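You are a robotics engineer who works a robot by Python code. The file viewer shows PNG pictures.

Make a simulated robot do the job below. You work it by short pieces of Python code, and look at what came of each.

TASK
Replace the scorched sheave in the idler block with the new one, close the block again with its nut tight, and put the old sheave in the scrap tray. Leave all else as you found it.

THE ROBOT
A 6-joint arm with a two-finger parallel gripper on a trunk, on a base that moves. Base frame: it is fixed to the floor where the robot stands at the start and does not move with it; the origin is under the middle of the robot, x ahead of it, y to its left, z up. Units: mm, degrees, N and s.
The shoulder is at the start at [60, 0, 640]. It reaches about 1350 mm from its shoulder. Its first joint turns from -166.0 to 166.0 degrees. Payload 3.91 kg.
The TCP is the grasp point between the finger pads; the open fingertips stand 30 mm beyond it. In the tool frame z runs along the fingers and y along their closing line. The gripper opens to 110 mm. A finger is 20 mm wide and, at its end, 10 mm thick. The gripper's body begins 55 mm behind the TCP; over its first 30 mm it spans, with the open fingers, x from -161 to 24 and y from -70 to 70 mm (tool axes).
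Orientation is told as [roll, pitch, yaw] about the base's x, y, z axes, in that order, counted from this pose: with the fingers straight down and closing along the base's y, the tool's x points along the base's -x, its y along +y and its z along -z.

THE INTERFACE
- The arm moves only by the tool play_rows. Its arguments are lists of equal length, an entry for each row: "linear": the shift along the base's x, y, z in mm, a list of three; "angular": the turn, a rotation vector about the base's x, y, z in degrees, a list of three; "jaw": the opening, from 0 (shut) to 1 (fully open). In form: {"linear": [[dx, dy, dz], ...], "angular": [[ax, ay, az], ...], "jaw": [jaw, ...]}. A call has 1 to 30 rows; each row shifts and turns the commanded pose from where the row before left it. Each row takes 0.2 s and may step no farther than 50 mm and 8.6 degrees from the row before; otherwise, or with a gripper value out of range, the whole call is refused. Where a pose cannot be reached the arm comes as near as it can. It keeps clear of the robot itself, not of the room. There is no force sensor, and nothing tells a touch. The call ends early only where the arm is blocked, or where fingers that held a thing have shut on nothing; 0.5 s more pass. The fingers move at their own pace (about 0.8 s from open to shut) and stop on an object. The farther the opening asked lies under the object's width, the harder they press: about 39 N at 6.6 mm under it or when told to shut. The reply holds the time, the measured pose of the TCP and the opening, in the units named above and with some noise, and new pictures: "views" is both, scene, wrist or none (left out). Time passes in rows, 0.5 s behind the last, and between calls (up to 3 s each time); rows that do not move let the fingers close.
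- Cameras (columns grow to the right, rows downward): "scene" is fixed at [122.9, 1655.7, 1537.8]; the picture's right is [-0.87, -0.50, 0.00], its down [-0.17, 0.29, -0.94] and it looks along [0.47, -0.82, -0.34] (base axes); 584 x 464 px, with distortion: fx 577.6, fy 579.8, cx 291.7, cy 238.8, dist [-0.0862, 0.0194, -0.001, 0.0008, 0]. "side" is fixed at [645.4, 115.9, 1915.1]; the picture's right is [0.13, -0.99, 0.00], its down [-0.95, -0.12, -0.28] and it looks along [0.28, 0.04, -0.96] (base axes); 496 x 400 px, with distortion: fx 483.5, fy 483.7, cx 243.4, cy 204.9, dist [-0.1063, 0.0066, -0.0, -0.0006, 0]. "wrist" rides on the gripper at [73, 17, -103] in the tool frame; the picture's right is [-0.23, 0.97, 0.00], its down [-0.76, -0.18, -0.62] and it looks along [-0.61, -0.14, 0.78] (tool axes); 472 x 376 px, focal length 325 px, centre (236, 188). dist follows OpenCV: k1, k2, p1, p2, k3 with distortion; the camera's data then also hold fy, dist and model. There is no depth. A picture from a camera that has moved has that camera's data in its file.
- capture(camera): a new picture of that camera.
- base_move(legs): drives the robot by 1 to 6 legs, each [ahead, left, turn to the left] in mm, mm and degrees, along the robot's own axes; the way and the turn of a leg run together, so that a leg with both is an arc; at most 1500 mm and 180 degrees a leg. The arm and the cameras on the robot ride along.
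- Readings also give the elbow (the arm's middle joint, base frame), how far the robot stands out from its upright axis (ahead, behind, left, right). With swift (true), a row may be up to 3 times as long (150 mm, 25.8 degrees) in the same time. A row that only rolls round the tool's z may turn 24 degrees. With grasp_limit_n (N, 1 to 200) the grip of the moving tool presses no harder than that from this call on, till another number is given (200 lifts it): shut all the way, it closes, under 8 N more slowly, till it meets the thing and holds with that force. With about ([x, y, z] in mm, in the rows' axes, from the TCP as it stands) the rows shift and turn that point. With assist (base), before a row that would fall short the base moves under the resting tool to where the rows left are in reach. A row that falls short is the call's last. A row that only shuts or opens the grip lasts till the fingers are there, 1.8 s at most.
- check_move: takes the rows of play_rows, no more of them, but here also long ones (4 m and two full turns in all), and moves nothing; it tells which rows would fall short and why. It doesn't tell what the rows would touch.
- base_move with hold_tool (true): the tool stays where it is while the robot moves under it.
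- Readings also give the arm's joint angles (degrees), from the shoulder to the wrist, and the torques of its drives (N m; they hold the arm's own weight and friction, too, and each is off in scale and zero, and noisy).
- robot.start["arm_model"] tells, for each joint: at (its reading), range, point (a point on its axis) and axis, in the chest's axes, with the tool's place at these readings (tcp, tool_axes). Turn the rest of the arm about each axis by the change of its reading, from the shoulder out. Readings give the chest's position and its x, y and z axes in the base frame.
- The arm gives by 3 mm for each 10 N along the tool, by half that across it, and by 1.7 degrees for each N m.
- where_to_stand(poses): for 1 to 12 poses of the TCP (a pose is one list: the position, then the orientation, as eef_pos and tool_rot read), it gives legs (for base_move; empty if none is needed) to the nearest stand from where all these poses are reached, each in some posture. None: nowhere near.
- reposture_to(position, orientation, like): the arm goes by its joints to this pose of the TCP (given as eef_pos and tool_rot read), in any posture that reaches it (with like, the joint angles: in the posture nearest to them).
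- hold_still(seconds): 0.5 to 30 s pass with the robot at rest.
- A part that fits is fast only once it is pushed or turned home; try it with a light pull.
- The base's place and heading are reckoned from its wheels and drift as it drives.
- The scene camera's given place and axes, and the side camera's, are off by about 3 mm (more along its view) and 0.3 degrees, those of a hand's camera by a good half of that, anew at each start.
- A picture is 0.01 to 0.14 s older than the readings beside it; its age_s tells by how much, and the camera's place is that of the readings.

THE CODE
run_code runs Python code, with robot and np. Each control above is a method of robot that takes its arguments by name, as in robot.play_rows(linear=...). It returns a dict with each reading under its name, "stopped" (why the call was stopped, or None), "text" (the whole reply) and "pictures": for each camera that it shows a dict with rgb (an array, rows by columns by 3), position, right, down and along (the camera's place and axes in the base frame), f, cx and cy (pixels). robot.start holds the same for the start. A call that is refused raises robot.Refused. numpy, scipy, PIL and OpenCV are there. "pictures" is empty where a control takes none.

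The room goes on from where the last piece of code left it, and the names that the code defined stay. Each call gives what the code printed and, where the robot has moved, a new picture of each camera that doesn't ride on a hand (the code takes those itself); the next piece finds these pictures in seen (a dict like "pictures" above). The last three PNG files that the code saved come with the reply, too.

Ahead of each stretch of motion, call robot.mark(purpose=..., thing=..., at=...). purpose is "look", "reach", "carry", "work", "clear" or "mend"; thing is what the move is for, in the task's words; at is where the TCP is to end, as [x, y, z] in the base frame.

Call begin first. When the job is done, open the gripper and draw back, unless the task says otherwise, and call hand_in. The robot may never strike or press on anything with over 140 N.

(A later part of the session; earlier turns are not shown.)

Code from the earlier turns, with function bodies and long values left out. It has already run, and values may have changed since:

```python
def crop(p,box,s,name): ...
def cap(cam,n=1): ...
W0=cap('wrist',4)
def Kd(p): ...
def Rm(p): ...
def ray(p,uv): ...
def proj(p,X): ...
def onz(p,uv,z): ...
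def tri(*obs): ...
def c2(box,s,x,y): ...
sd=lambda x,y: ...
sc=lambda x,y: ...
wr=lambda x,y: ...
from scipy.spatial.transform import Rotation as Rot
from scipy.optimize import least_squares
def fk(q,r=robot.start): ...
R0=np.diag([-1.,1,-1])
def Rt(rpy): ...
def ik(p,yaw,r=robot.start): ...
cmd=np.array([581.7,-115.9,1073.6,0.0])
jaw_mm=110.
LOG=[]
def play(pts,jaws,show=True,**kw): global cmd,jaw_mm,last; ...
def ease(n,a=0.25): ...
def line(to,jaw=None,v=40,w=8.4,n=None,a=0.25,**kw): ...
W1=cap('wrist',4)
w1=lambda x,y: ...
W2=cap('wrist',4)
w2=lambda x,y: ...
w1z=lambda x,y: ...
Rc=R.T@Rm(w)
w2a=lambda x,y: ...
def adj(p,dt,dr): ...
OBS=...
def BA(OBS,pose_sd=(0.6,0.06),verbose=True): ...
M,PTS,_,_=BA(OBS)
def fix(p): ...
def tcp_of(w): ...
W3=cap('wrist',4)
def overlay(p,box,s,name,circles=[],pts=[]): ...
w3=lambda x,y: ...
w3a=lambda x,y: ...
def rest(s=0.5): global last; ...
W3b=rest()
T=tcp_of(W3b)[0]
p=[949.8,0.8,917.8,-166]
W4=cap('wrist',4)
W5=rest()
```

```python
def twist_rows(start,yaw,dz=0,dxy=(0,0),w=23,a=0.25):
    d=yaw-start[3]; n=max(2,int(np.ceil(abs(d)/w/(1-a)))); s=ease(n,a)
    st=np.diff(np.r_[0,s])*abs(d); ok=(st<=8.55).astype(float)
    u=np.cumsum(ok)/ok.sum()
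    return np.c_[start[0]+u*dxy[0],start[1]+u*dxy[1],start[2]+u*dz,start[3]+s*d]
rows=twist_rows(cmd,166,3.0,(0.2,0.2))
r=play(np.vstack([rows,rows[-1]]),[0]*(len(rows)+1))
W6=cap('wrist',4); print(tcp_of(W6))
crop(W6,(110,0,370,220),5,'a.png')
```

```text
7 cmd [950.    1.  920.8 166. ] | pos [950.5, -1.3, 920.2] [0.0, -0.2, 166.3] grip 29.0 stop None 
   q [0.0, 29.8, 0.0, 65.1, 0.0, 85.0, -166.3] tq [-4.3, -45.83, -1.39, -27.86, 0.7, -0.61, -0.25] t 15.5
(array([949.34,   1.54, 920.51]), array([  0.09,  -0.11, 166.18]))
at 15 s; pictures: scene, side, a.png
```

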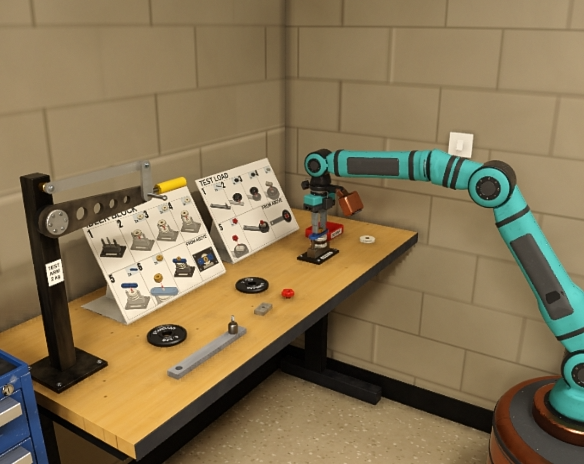

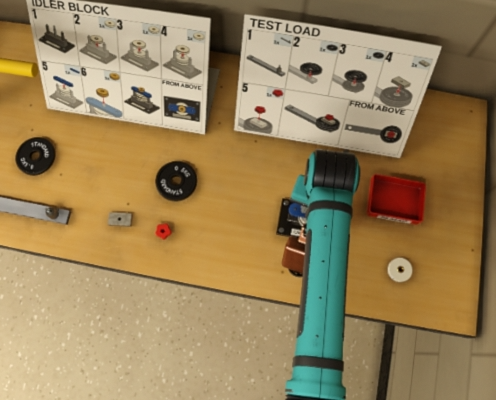

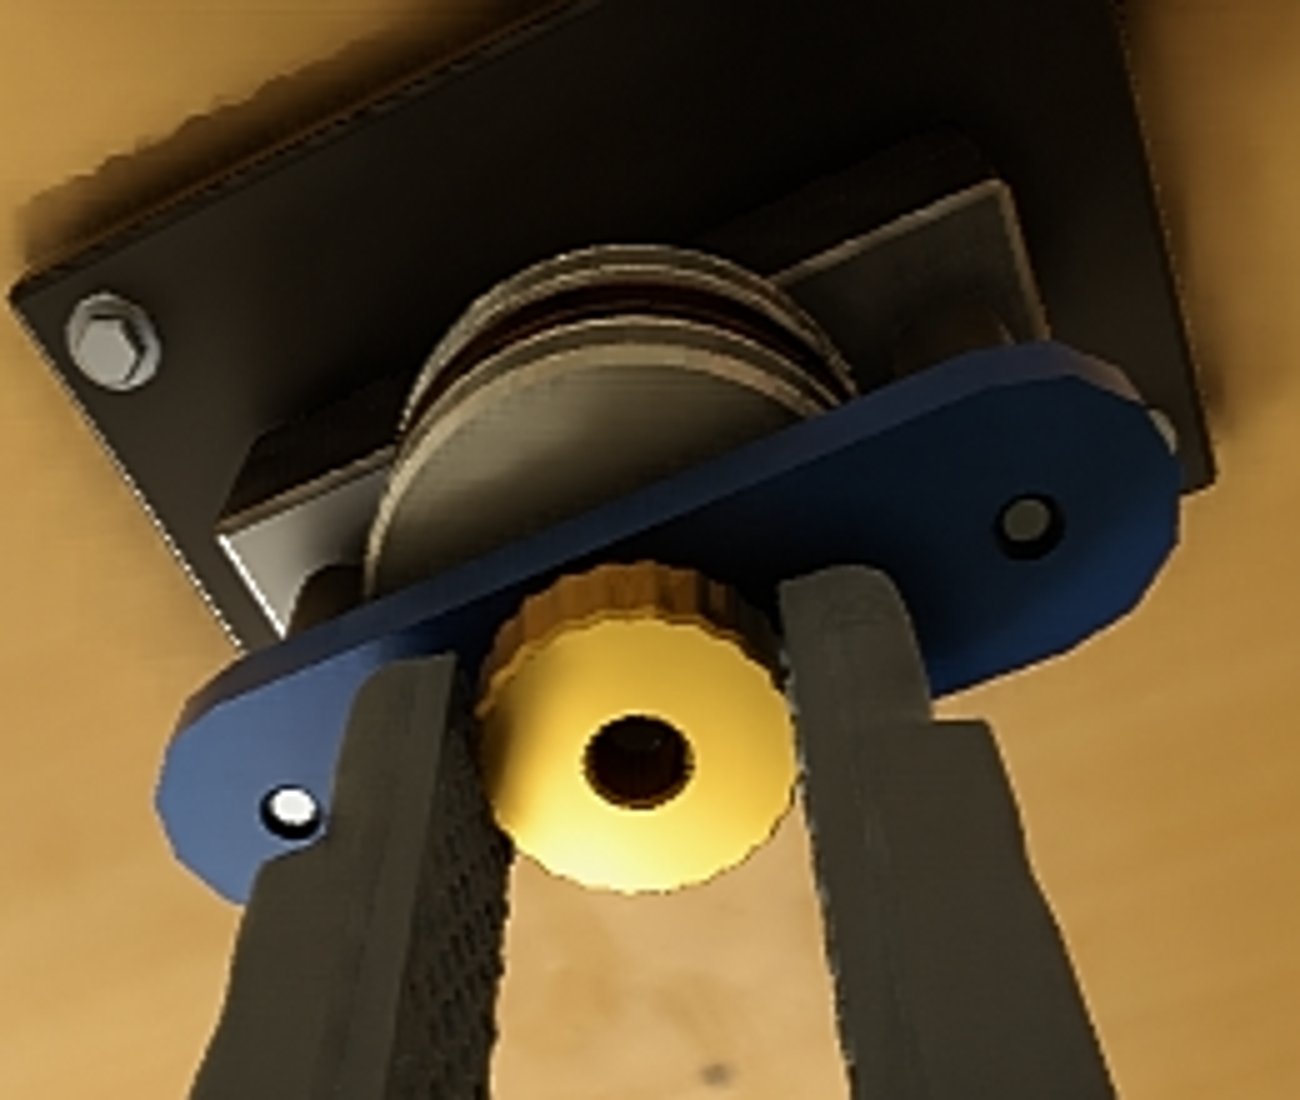

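```python
k5=lambda W:(lambda x,y:(W,c2((110,0),5,x,y)))
w4,w5,w6=k5(W4),k5(W5),k5(W6)
for n in OBS: OBS[n]=[o for o in OBS[n] if o[0] is not W3]
OBS['nut'].append(w4(638,761))
OBS['L']+=[w4(230,659),w5(1036,704),w6(292,813)]
OBS['R']+=[w4(1035,709),w5(231,657),w6(1029,526)]
OBS['sFL']+=[w4(149,88),w6(104,349)]
OBS['sFR']+=[w4(1144,166)]
OBS['sNR']+=[w5(148,87)]
OBS['sNL']=[w5(1145,161),sd(148,490),sc(403,603)]
OBS['cFR']+=[w4(1240,66)]
OBS['bL']+=[w4(204,334),w6(215,533)]; OBS['bR']+=[w4(1074,391),w6(1003,180)]
OBS['knot']+=[w6(716,1074)]
OBS['stud']+=[w4(638,733)]
M,PTS,cams,cc=BA(OBS,(0.9,0.1))
def true_tcp(q):
    R=Rm(q)@Rot.from_rotvec(np.radians(M[3:])).as_matrix().T@Rc.T
    return q['position']-R@(np.array([73,17,-103.])+Rc@M[:3]), Rot.from_matrix(R@R0.T).as_euler('xyz',degrees=True)
for W in (W0,W1,W2,W4,W5,W6):
    q=[q for c,q in zip(cams,cc) if c is W][0]; print(*true_tcp(q))
```

```text
chi2 49.15355586411676 dof 79 mount [-1.3  -2.16 -3.46  0.04  0.12  0.16] tool [ 4.04 -0.4  -1.36] -0.1963504443356723 0.7537954253153725
[[ 0.17 -0.17 -0.02 -0.02  0.02  0.02]
 [-0.57 -0.99  0.04  0.03  0.01 -0.03]
 [-0.01  1.37  2.54 -0.03  0.07  0.01]
 [ 0.82 -0.04  0.02  0.02  0.03 -0.02]
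 [ 0.06 -0.72 -0.87  0.06  0.02  0.04]
 [-0.07  0.31 -0.44 -0.01 -0.01  0.03]
 [ 0.7   0.63 -0.42 -0.24  0.27  0.14]
 [ 0.16  0.25 -0.02 -0.03  0.02 -0.  ]]
nut [950.37   1.2  901.37] [0.52 0.44 0.97]
L [952.24  39.84 887.02] [0.47 0.47 0.88]
R [947.75 -37.49 886.93] [0.47 0.48 0.88]
sFR [980.47 -59.16 816.06] [0.59 0.77 2.01]
sFL [987.27  58.06 815.2 ] [0.56 0.65 1.54]
sNR [913.06 -55.5  814.24] [0.57 0.63 1.57]
cFR [990.39 -69.77 810.66] [0.56 0.81 1.97]
knot [823.69  47.47 801.13] [0.84 0.57 1.4 ]
new [ 862.09 -223.31  811.21] [0.81 1.   1.54]
bL [967.25  49.75 839.44] [0.65 0.66 1.71]
bR [962.21 -48.84 839.92] [0.72 0.61 1.91]
stud [949.71   1.31 894.99] [0.54 0.44 1.02]
sNL [920.18  62.34 813.82] [0.7  0.71 1.81]
[ 582.97 -114.79 1073.78] [ 0.    0.07 -0.09]
[ 944.1     2.61 1006.66] [   0.     -0.04 -104.9 ]
[951.79   3.51 962.77] [   0.03    0.05 -166.16]
[949.28   1.16 920.  ] [   0.01    0.05 -166.19]
[951.09   1.15 919.94] [ 0.07 -0.1  13.6 ]
[949.4    1.62 921.07] [  0.09  -0.12 166.15]
at 15 s; pictures: none, as the robot has not moved
```

```python
def regrip(yaw,dz,dxy=(0,0),op=40,**kw):
    rows=twist_rows(cmd,yaw,dz,dxy)
    return play(np.vstack([cmd,rows,rows[-1]]),[op]*(len(rows)+1)+[0],**kw)
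def stroke(yaw,dz,dxy=(0,0),w=23,**kw):
    rows=twist_rows(cmd,yaw,dz,dxy,w)
    return play(np.vstack([rows,rows[-1]]),[0]*(len(rows)+1),**kw)
r=regrip(-166,-2.0)
W7=cap('wrist',4); print(tcp_of(W7))
r=stroke(166,4.0)
W8=cap('wrist',4); print(tcp_of(W8))
crop(W7,(110,0,370,220),5,'a.png');crop(W8,(110,0,370,220),5,'b.png')
```

```text
8 cmd [ 950.     1.   918.8 -166. ] | pos [948.5, -0.2, 917.3] [0.0, 0.0, -166.1] grip 28.8 stop None 
   q [0.0, 29.8, 0.0, 65.3, -0.1, 84.7, 166.1] tq [-4.14, -45.13, -1.1, -26.72, 0.75, 0.71, -0.24] t 20.8
(array([950.02,   2.22, 919.52]), array([   0.09,   -0.04, -166.2 ]))
9 cmd [950.    1.  922.8 166. ] | pos [950.0, 0.0, 919.7] [-0.2, -0.1, 165.8] grip 28.8 stop None 
   q [0.0, 29.8, 0.0, 65.1, 0.2, 84.9, -165.8] tq [-3.93, -50.45, -1.53, -33.22, 0.56, -0.66, -0.1] t 25.4
(array([948.51,   0.5 , 919.76]), array([ -0.12,  -0.18, 165.7 ]))
at 25 s; pictures: scene, side, a.png, b.png
```

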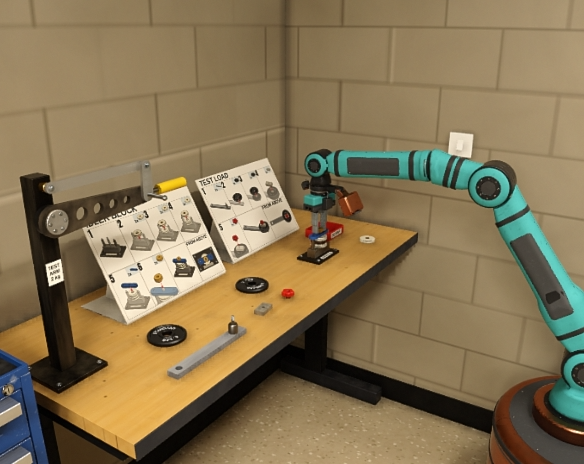

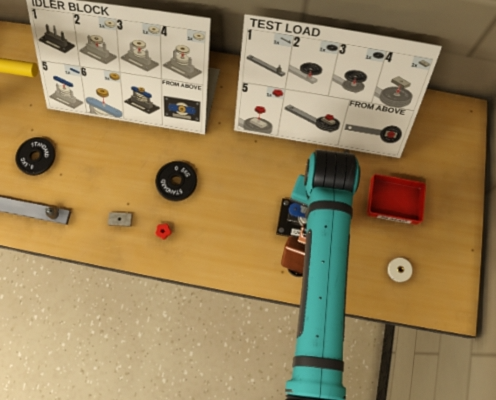

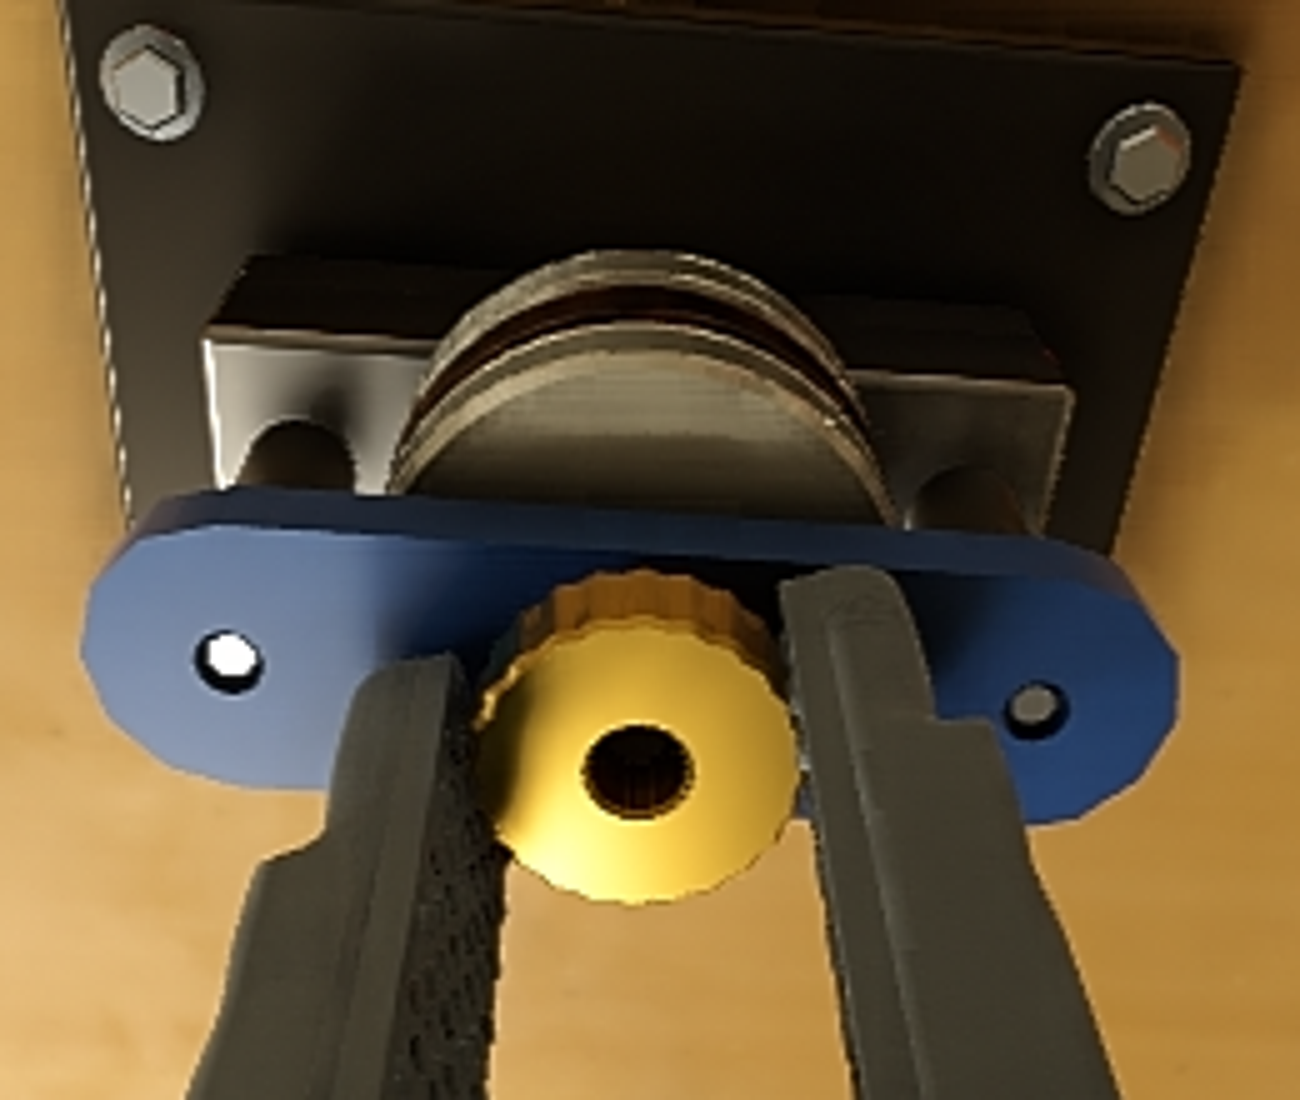

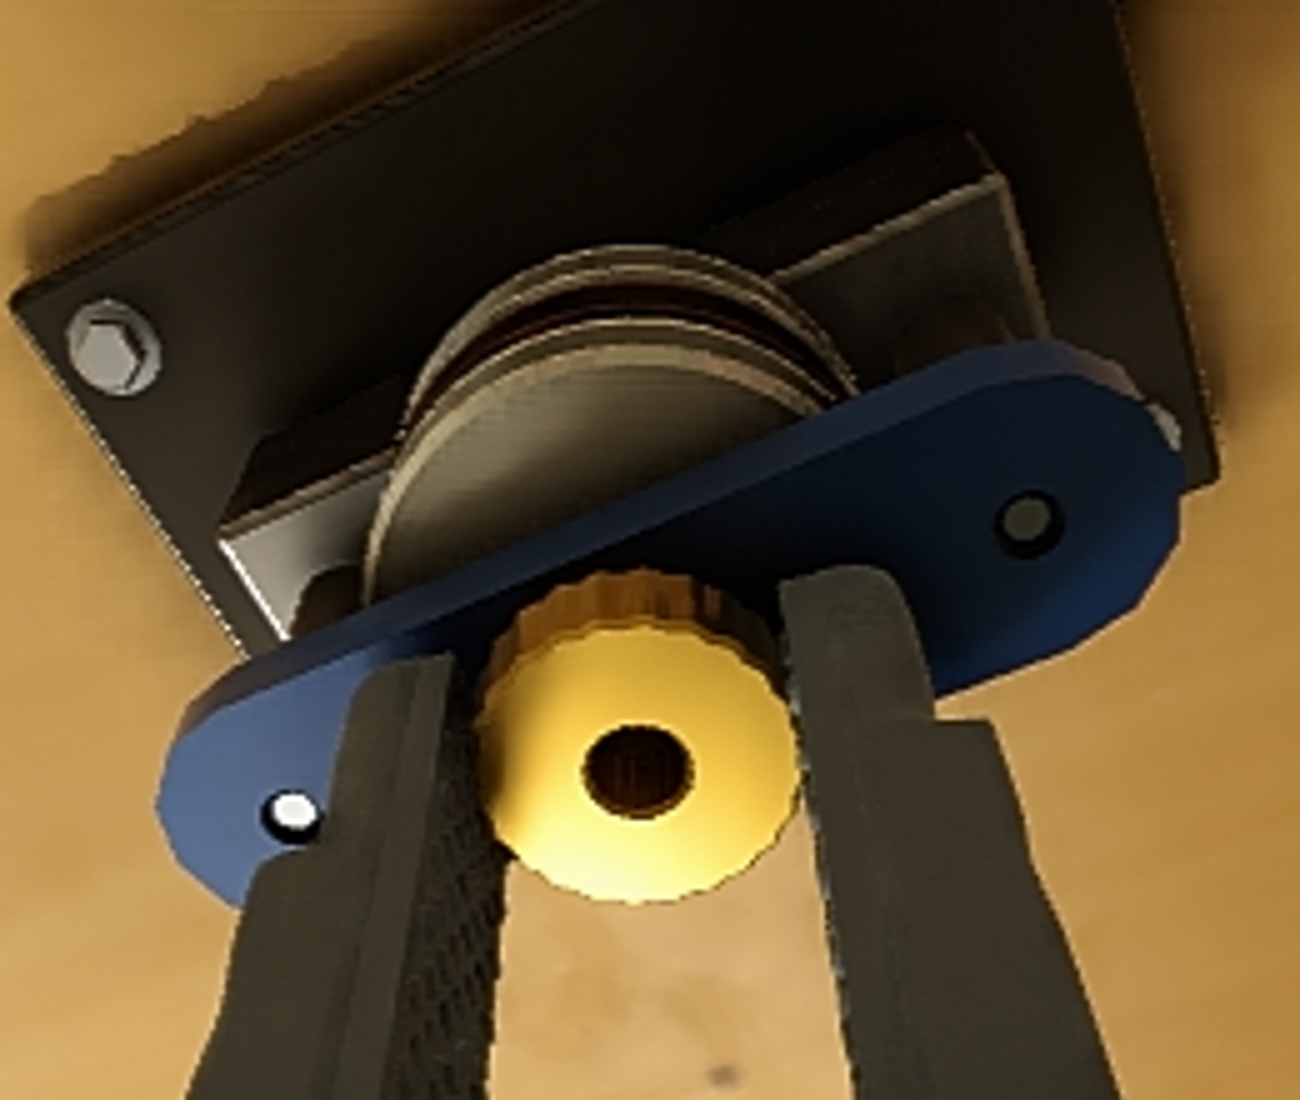

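```python
r=regrip(-166,-2.4,(0,-0.3))
W9=cap('wrist',4); print(tcp_of(W9))
r=stroke(166,3.6)
W10=cap('wrist',4); print(tcp_of(W10))
crop(W9,(110,0,370,220),5,'a.png');crop(W10,(110,0,370,220),5,'b.png')
```

```text
10 cmd [ 950.     0.7  920.4 -166. ] | pos [951.0, -0.0, 921.1] [0.3, 0.0, -165.9] grip 28.7 stop None 
   q [-0.1, 29.8, 0.0, 65.0, -0.2, 84.9, 165.9] tq [-3.09, -44.92, -1.37, -26.36, 0.25, 0.48, -0.26] t 30.7
(array([949.49,   2.38, 919.6 ]), array([   0.17,    0.04, -166.03]))
11 cmd [950.    0.7 924.  166. ] | pos [949.8, -0.4, 921.8] [-0.1, 0.1, 166.0] grip 28.7 stop None 
   q [0.0, 29.7, 0.0, 65.0, 0.1, 84.8, -166.1] tq [-3.06, -49.53, -1.5, -29.34, 0.51, 0.63, -0.13] t 35.2
(array([950.59,   0.65, 921.9 ]), array([ -0.12,   0.11, 165.89]))
at 35 s; pictures: scene, side, a.png, b.png
```

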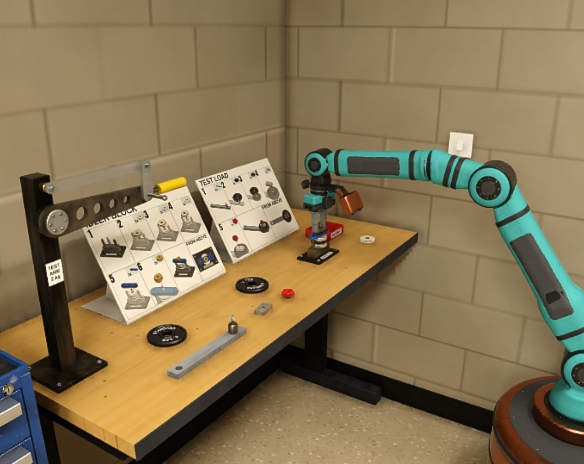

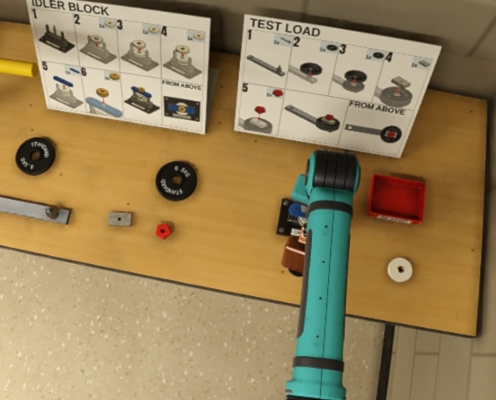

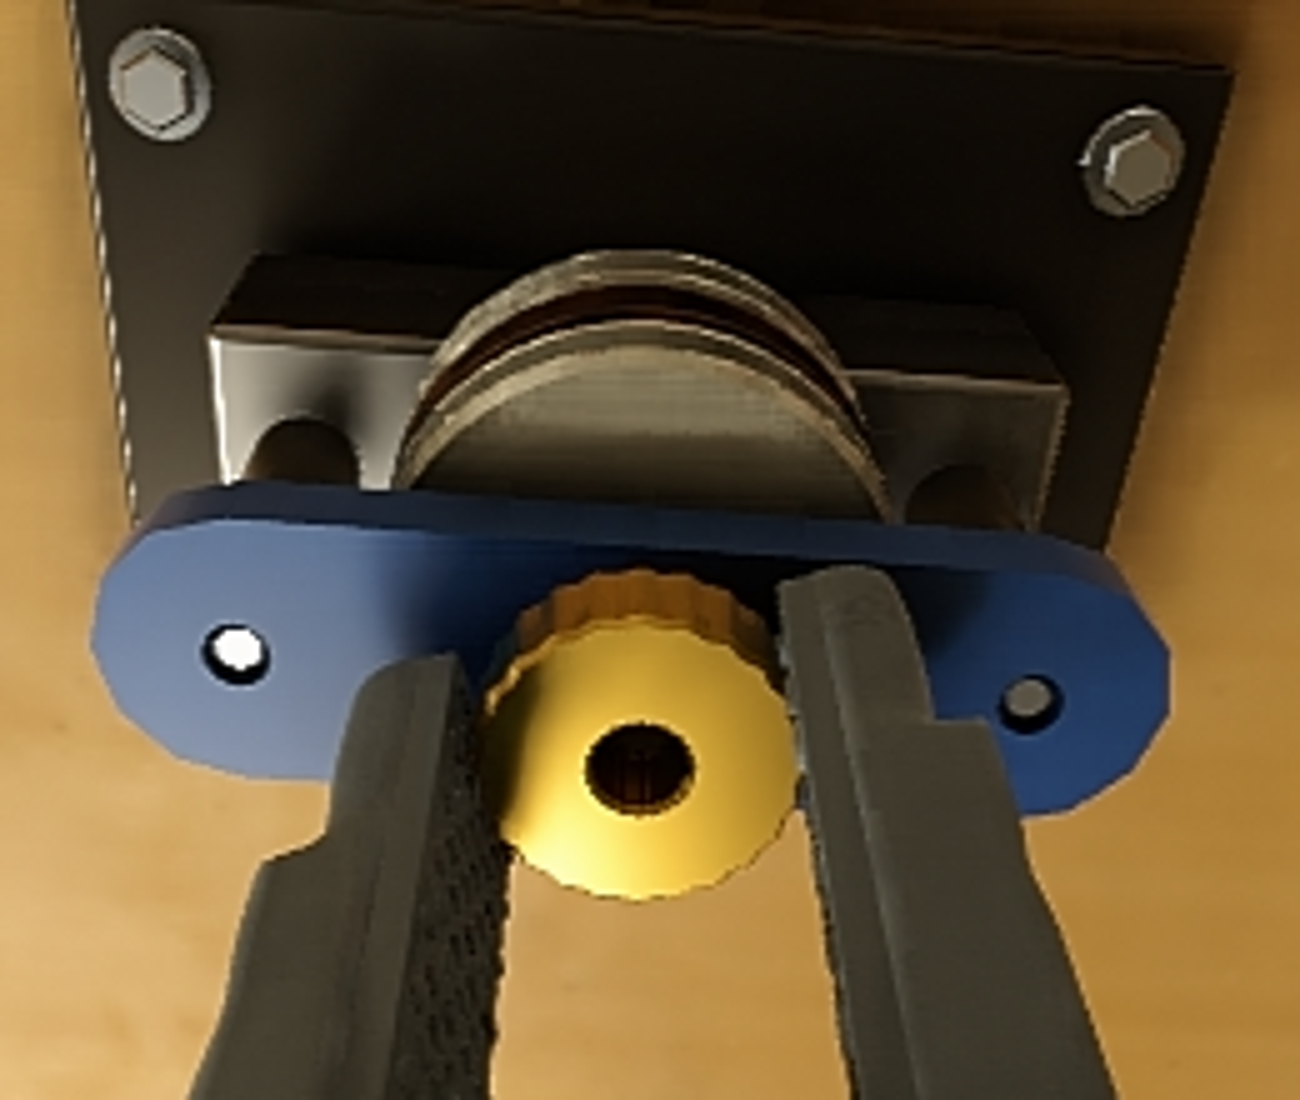

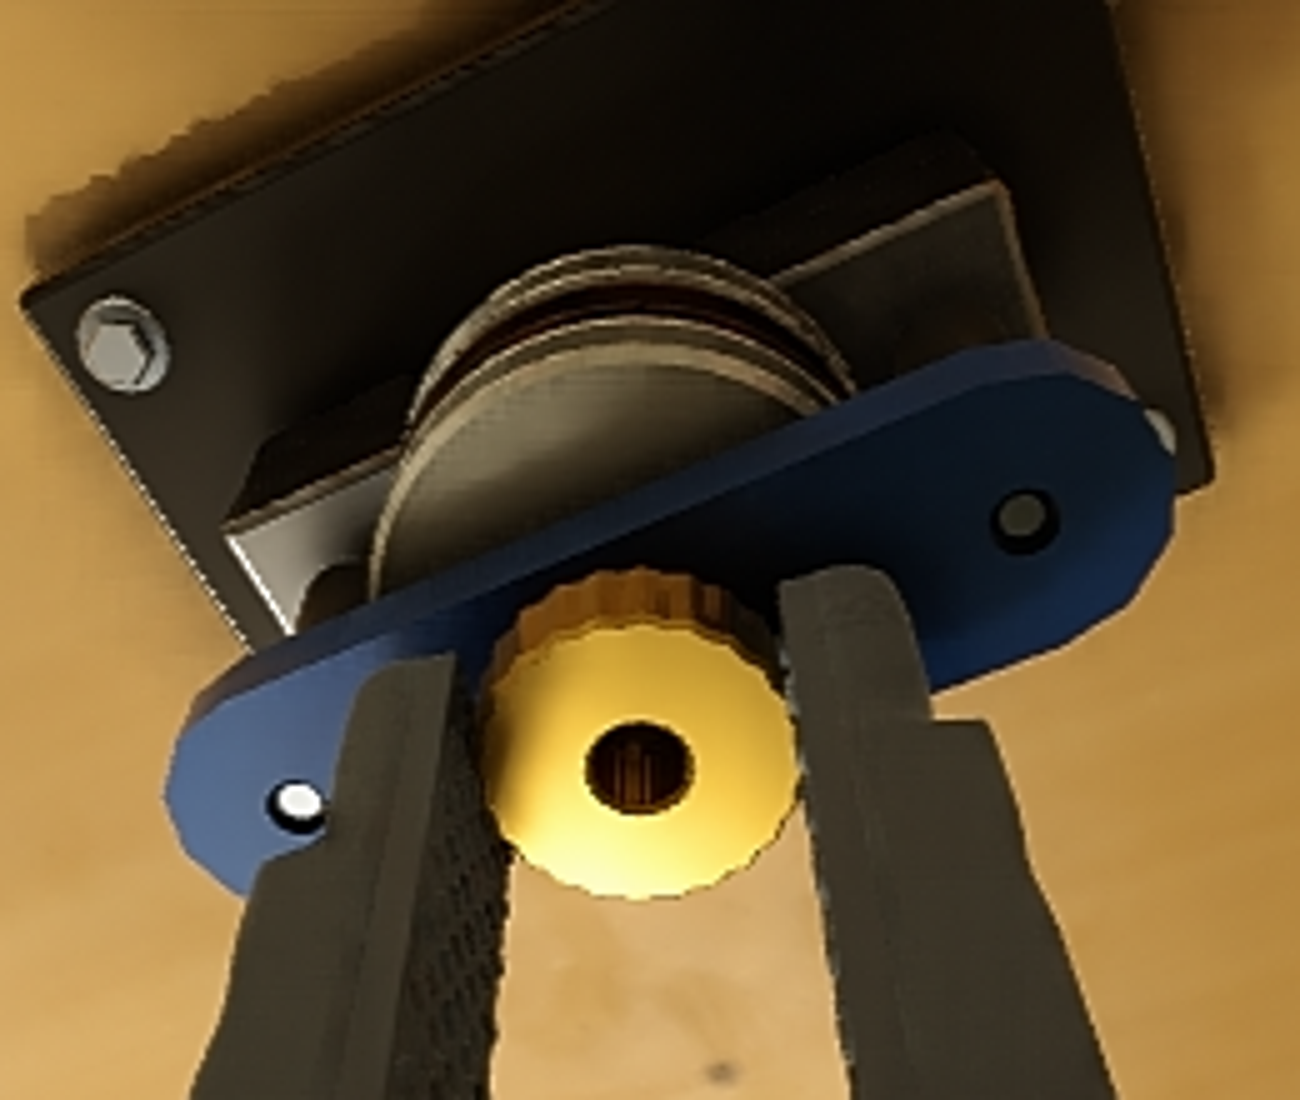

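```python
def locate(W,obs,sd_=(1.0,0.1),verbose=True):
    b=fix(W)
    def f(x):
        q=adj(b,x[:3],x[3:])
        return np.concatenate([x[:3]/sd_[0],x[3:]/sd_[1]]+[(proj(q,PTS[n])[0]-o[1])/.25 for n,o in obs.items()])
    s=least_squares(f,np.zeros(6)); q=adj(b,s.x[:3],s.x[3:])
    if verbose: print('true tcp',*true_tcp(q),'chi2',round(2*s.cost,1))
    return q
for W,o,nut in [(W4,dict(L=(230,659),R=(1035,709),sFL=(149,88),sFR=(1144,166)),(638,761)),
            (W6,dict(L=(292,813),R=(1029,526),sFL=(104,349)),(638,761)),
            (W7,dict(L=(229,662),R=(1037,710),sFL=(147,88),sFR=(1145,166)),(638,772)),
            (W8,dict(L=(292,817),R=(1030,524),sFL=(105,354)),(638,772)),
            (W9,dict(L=(236,654),R=(1031,704),sFL=(153,89),sFR=(1140,167)),(640,768)),
            (W10,dict(L=(297,807),R=(1025,522),sFL=(114,351)),(640,768))]:
    q=locate(W,{n:k5(W)(*uv) for n,uv in o.items()},(3,.1))
    oo,v=ray(q,k5(W)(*nut)[1]); t=((np.array([950.2,1.2])-oo[:2])@v[:2])/(v[:2]@v[:2]); print('   nut',oo+t*v)
```

```text
true tcp [949.21   1.09 920.04] [  -0.02    0.06 -166.2 ] chi2 1.7
   nut [950.2    1.2  901.06]
true tcp [949.43   1.61 921.21] [  0.15  -0.13 166.15] chi2 1.3
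   nut [950.22   1.24 902.12]
true tcp [949.14   1.23 919.45] [   0.07    0.   -166.2 ] chi2 1.7
   nut [950.2    1.32 902.42]
true tcp [949.23   1.56 920.52] [ -0.05  -0.14 165.61] chi2 2.6
   nut [950.19   1.18 903.51]
true tcp [949.67   1.35 921.83] [   0.13    0.04 -166.07] chi2 2.7
   nut [950.2    1.22 903.28]
true tcp [949.79   1.32 923.14] [ -0.12   0.1  165.89] chi2 0.4
   nut [950.14   1.08 904.44]
at 35 s; pictures: none, as the robot has not moved
```

```python
r=regrip(-166,-2.6)
W11=cap('wrist',4); print(tcp_of(W11))
r=stroke(166,4.0)
W12=cap('wrist',4); print(tcp_of(W12))
crop(W11,(110,0,370,220),5,'a.png');crop(W12,(110,0,370,220),5,'b.png')
```

```text
12 cmd [ 950.     0.7  921.4 -166. ] | pos [949.2, -0.7, 922.1] [0.1, -0.1, -166.0] grip 28.7 stop None 
   q [0.0, 29.9, 0.0, 64.8, -0.1, 85.2, 166.0] tq [-2.93, -45.7, -1.19, -25.58, 0.19, 0.57, -0.22] t 40.5
(array([950.54,   1.32, 921.53]), array([   0.04,   -0.19, -166.1 ]))
13 cmd [950.    0.7 925.4 166. ] | pos [950.1, -0.4, 921.8] [-0.2, -0.1, 166.2] grip 28.7 stop None 
   q [0.1, 29.8, 0.0, 64.8, 0.2, 85.1, -166.2] tq [-3.08, -49.48, -1.44, -33.7, 0.22, -1.29, -0.19] t 44.9
(array([950.81,   2.41, 922.77]), array([ -0.09,  -0.03, 165.93]))
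at 45 s; pictures: scene, side, a.png, b.png
```

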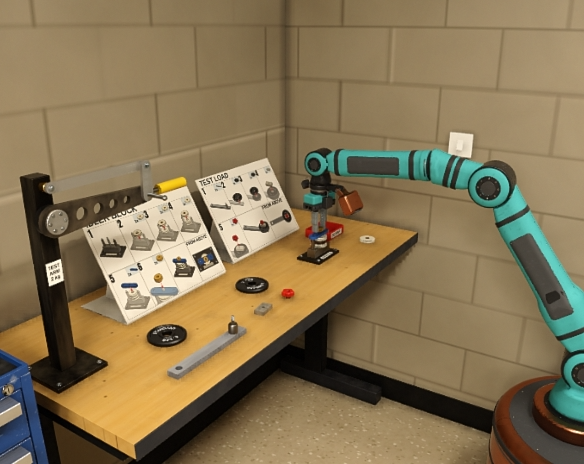

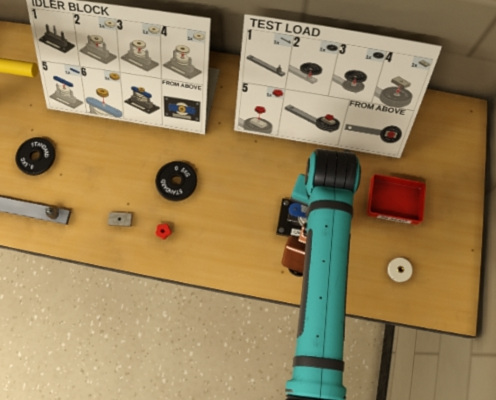

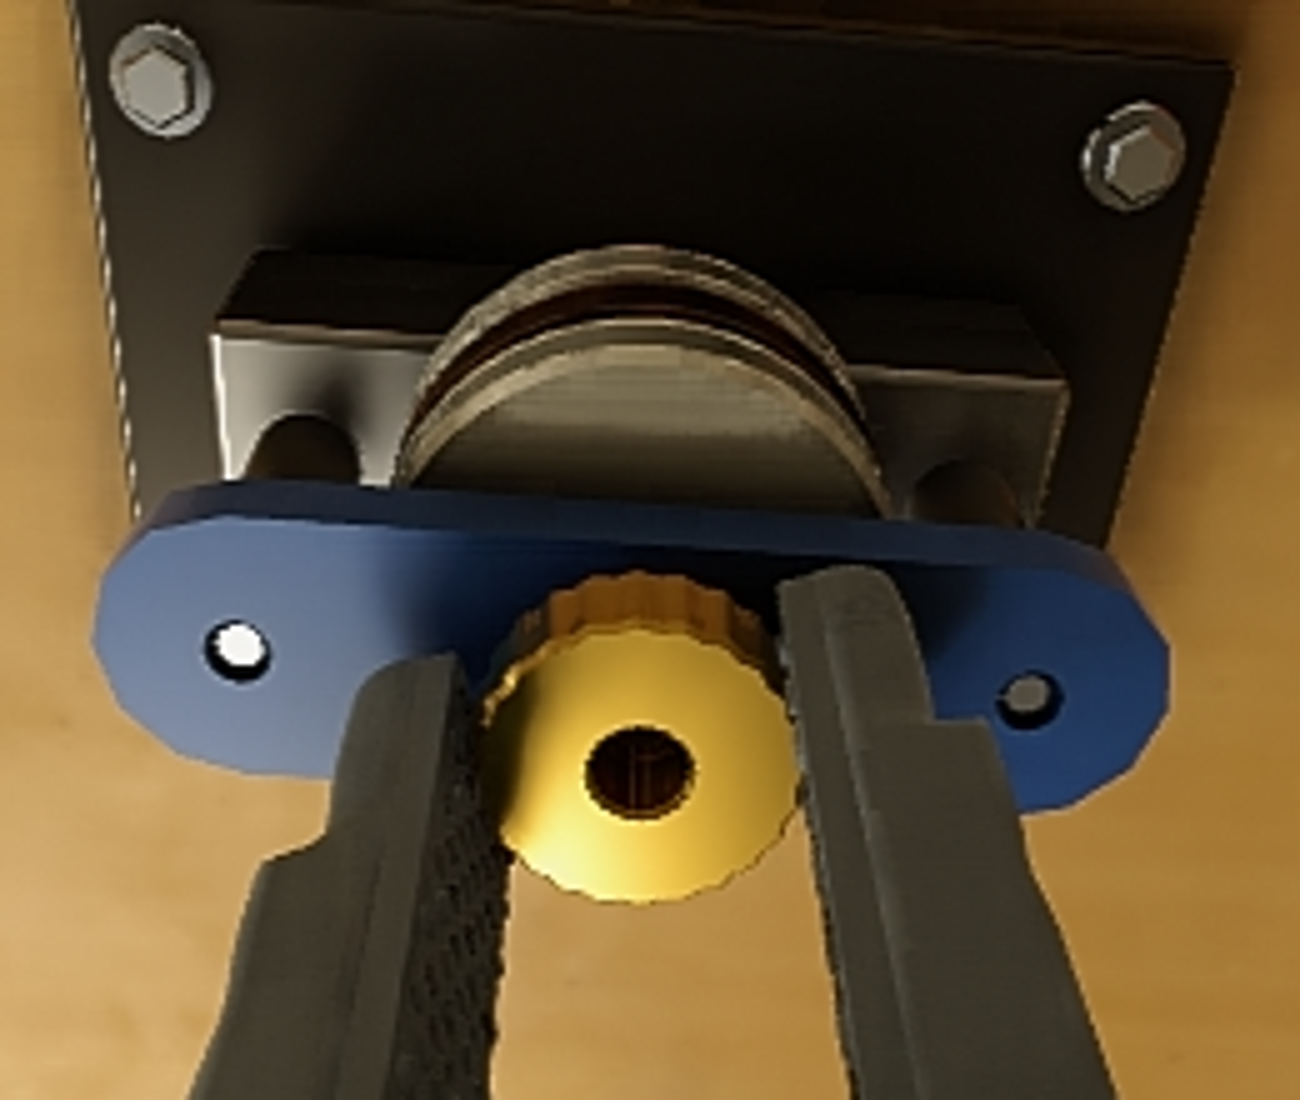

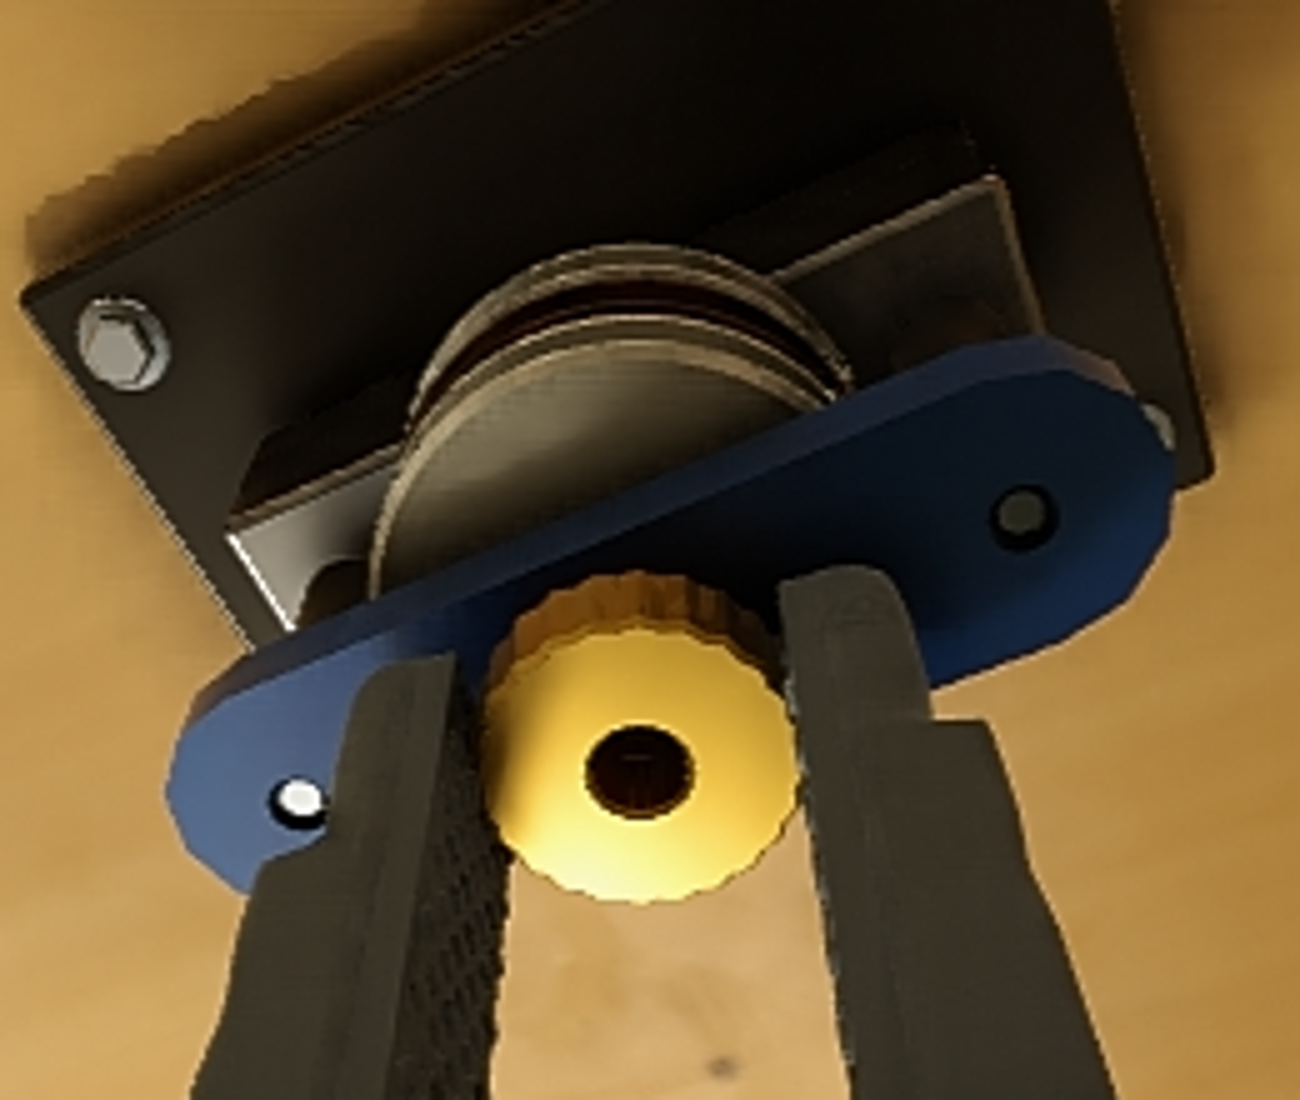

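```python
r=regrip(-166,-2.8)
W13=cap('wrist',4); print(tcp_of(W13))
r=stroke(166,4.0)
W14=cap('wrist',4); print(tcp_of(W14))
crop(W13,(110,0,370,220),5,'a.png');crop(W14,(110,0,370,220),5,'b.png')
```

```text
14 cmd [ 950.     0.7  922.6 -166. ] | pos [950.4, -0.1, 921.4] [0.2, 0.0, -166.0] grip 28.8 stop None 
   q [-0.1, 29.8, 0.0, 64.8, -0.1, 85.1, 166.0] tq [-4.1, -47.47, -1.6, -27.02, 0.45, 0.7, -0.18] t 50.2
(array([950.05,   0.58, 922.81]), array([   0.13,   -0.03, -166.14]))
15 cmd [950.    0.7 926.6 166. ] | pos [949.4, -0.8, 927.2] [0.0, -0.1, 166.1] grip 28.8 stop None 
   q [0.0, 29.9, 0.0, 64.1, 0.1, 85.8, -166.1] tq [-2.72, -45.92, -1.09, -27.07, 0.07, 0.27, -0.16] t 54.8
(array([951.16,   0.06, 928.17]), array([ -0.07,  -0.27, 165.95]))
at 55 s; pictures: scene, side, a.png, b.png
```

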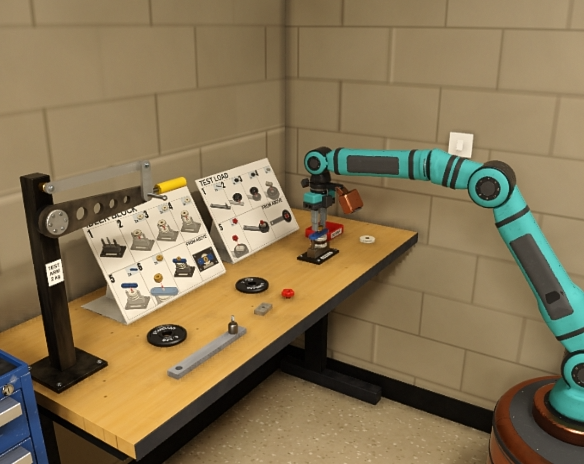

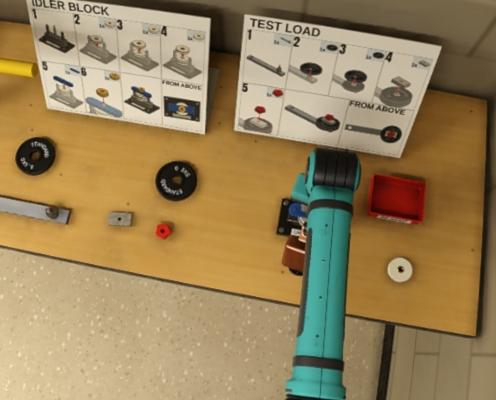

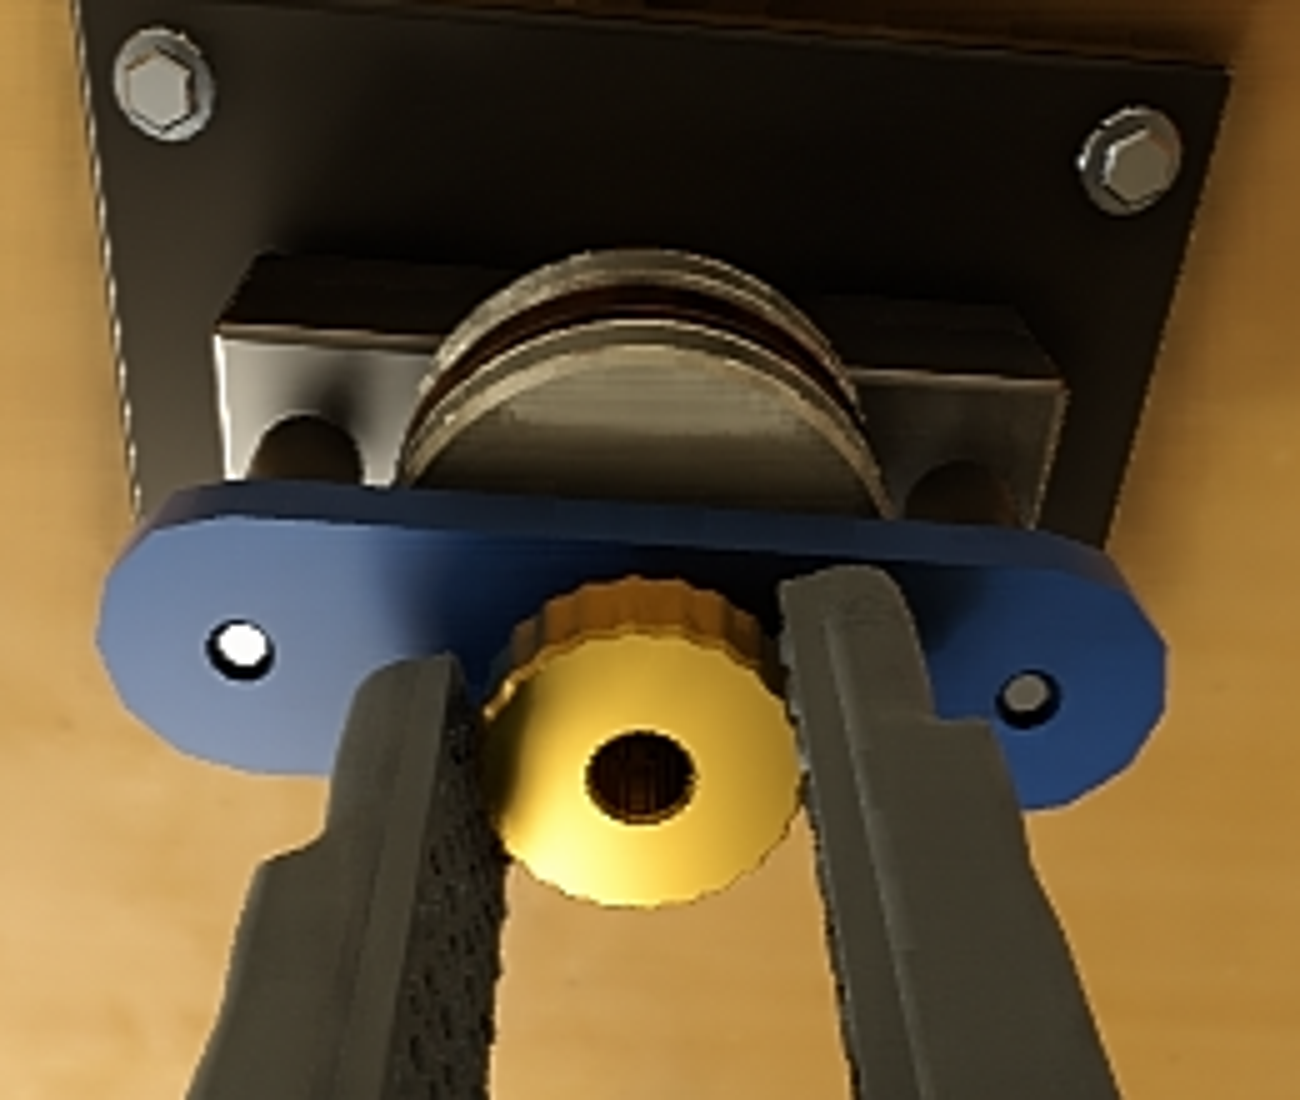

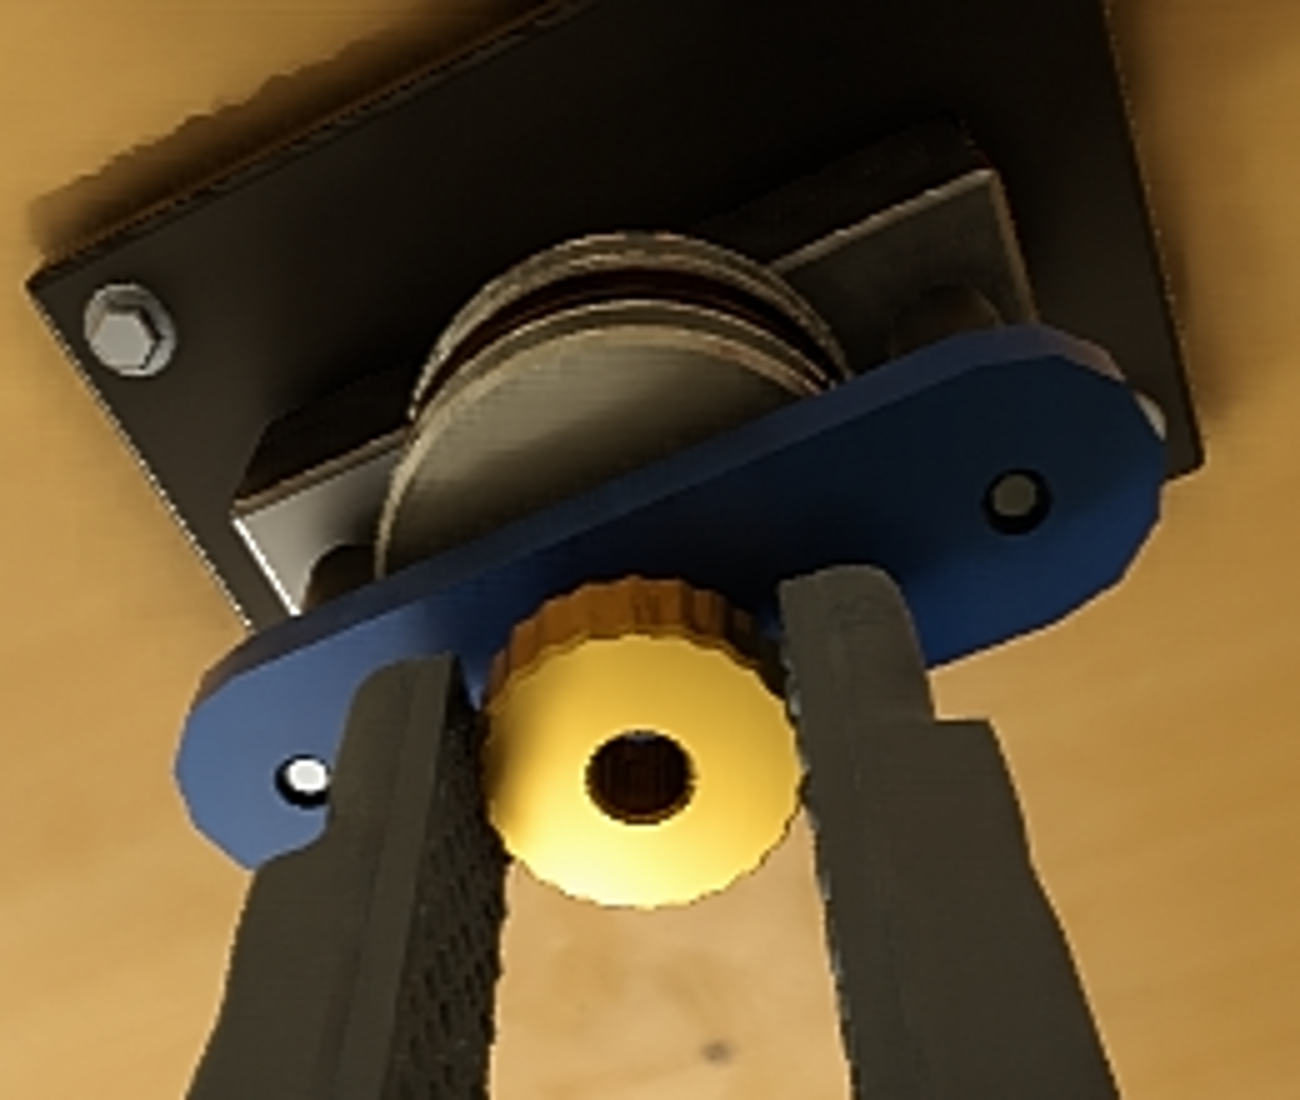

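```python
q5=[q for c,q in zip(cams,cc) if c is W5][0]; q5=dict(q5,cx=235.5,cy=187.5)
q6=[q for c,q in zip(cams,cc) if c is W6][0]; q6=dict(q6,cx=235.5,cy=187.5)
q1=[q for c,q in zip(cams,cc) if c is W1][0]; q1=dict(q1,cx=235.5,cy=187.5)
AX=np.array([950.1,1.2])
C=lambda z,r:([AX[0],AX[1],z],r)
overlay(q6,(170,35,310,135),9,'a.png',[C(878,29),C(865.3,29),C(852.6,29),C(840,29)])
overlay(q1,(190,5,300,115),9,'b.png',[C(878,29),C(865.3,29),C(852.6,29),C(840,29)])
q14=locate(W14,{n:k5(W14)(*uv) for n,uv in dict(L=(306,781),R=(1018,501),sFL=(121,335)).items()},(3,.1))
q13=locate(W13,{n:k5(W13)(*uv) for n,uv in dict(L=(240,650),R=(1028,699),sFL=(157,89),sFR=(1135,166)).items()},(3,.1))
overlay(q1,(225,200,300,250),12,'c.png',[(PTS['new'],29),(PTS['new']-[0,0,12.5],29),(PTS['new'],6)])
```

```text
true tcp [950.1    1.52 927.84] [ -0.04  -0.29 165.97] chi2 1.3
true tcp [950.15   1.38 923.53] [   0.11   -0.04 -166.14] chi2 2.2
at 55 s; pictures: a.png, b.png, c.png
```

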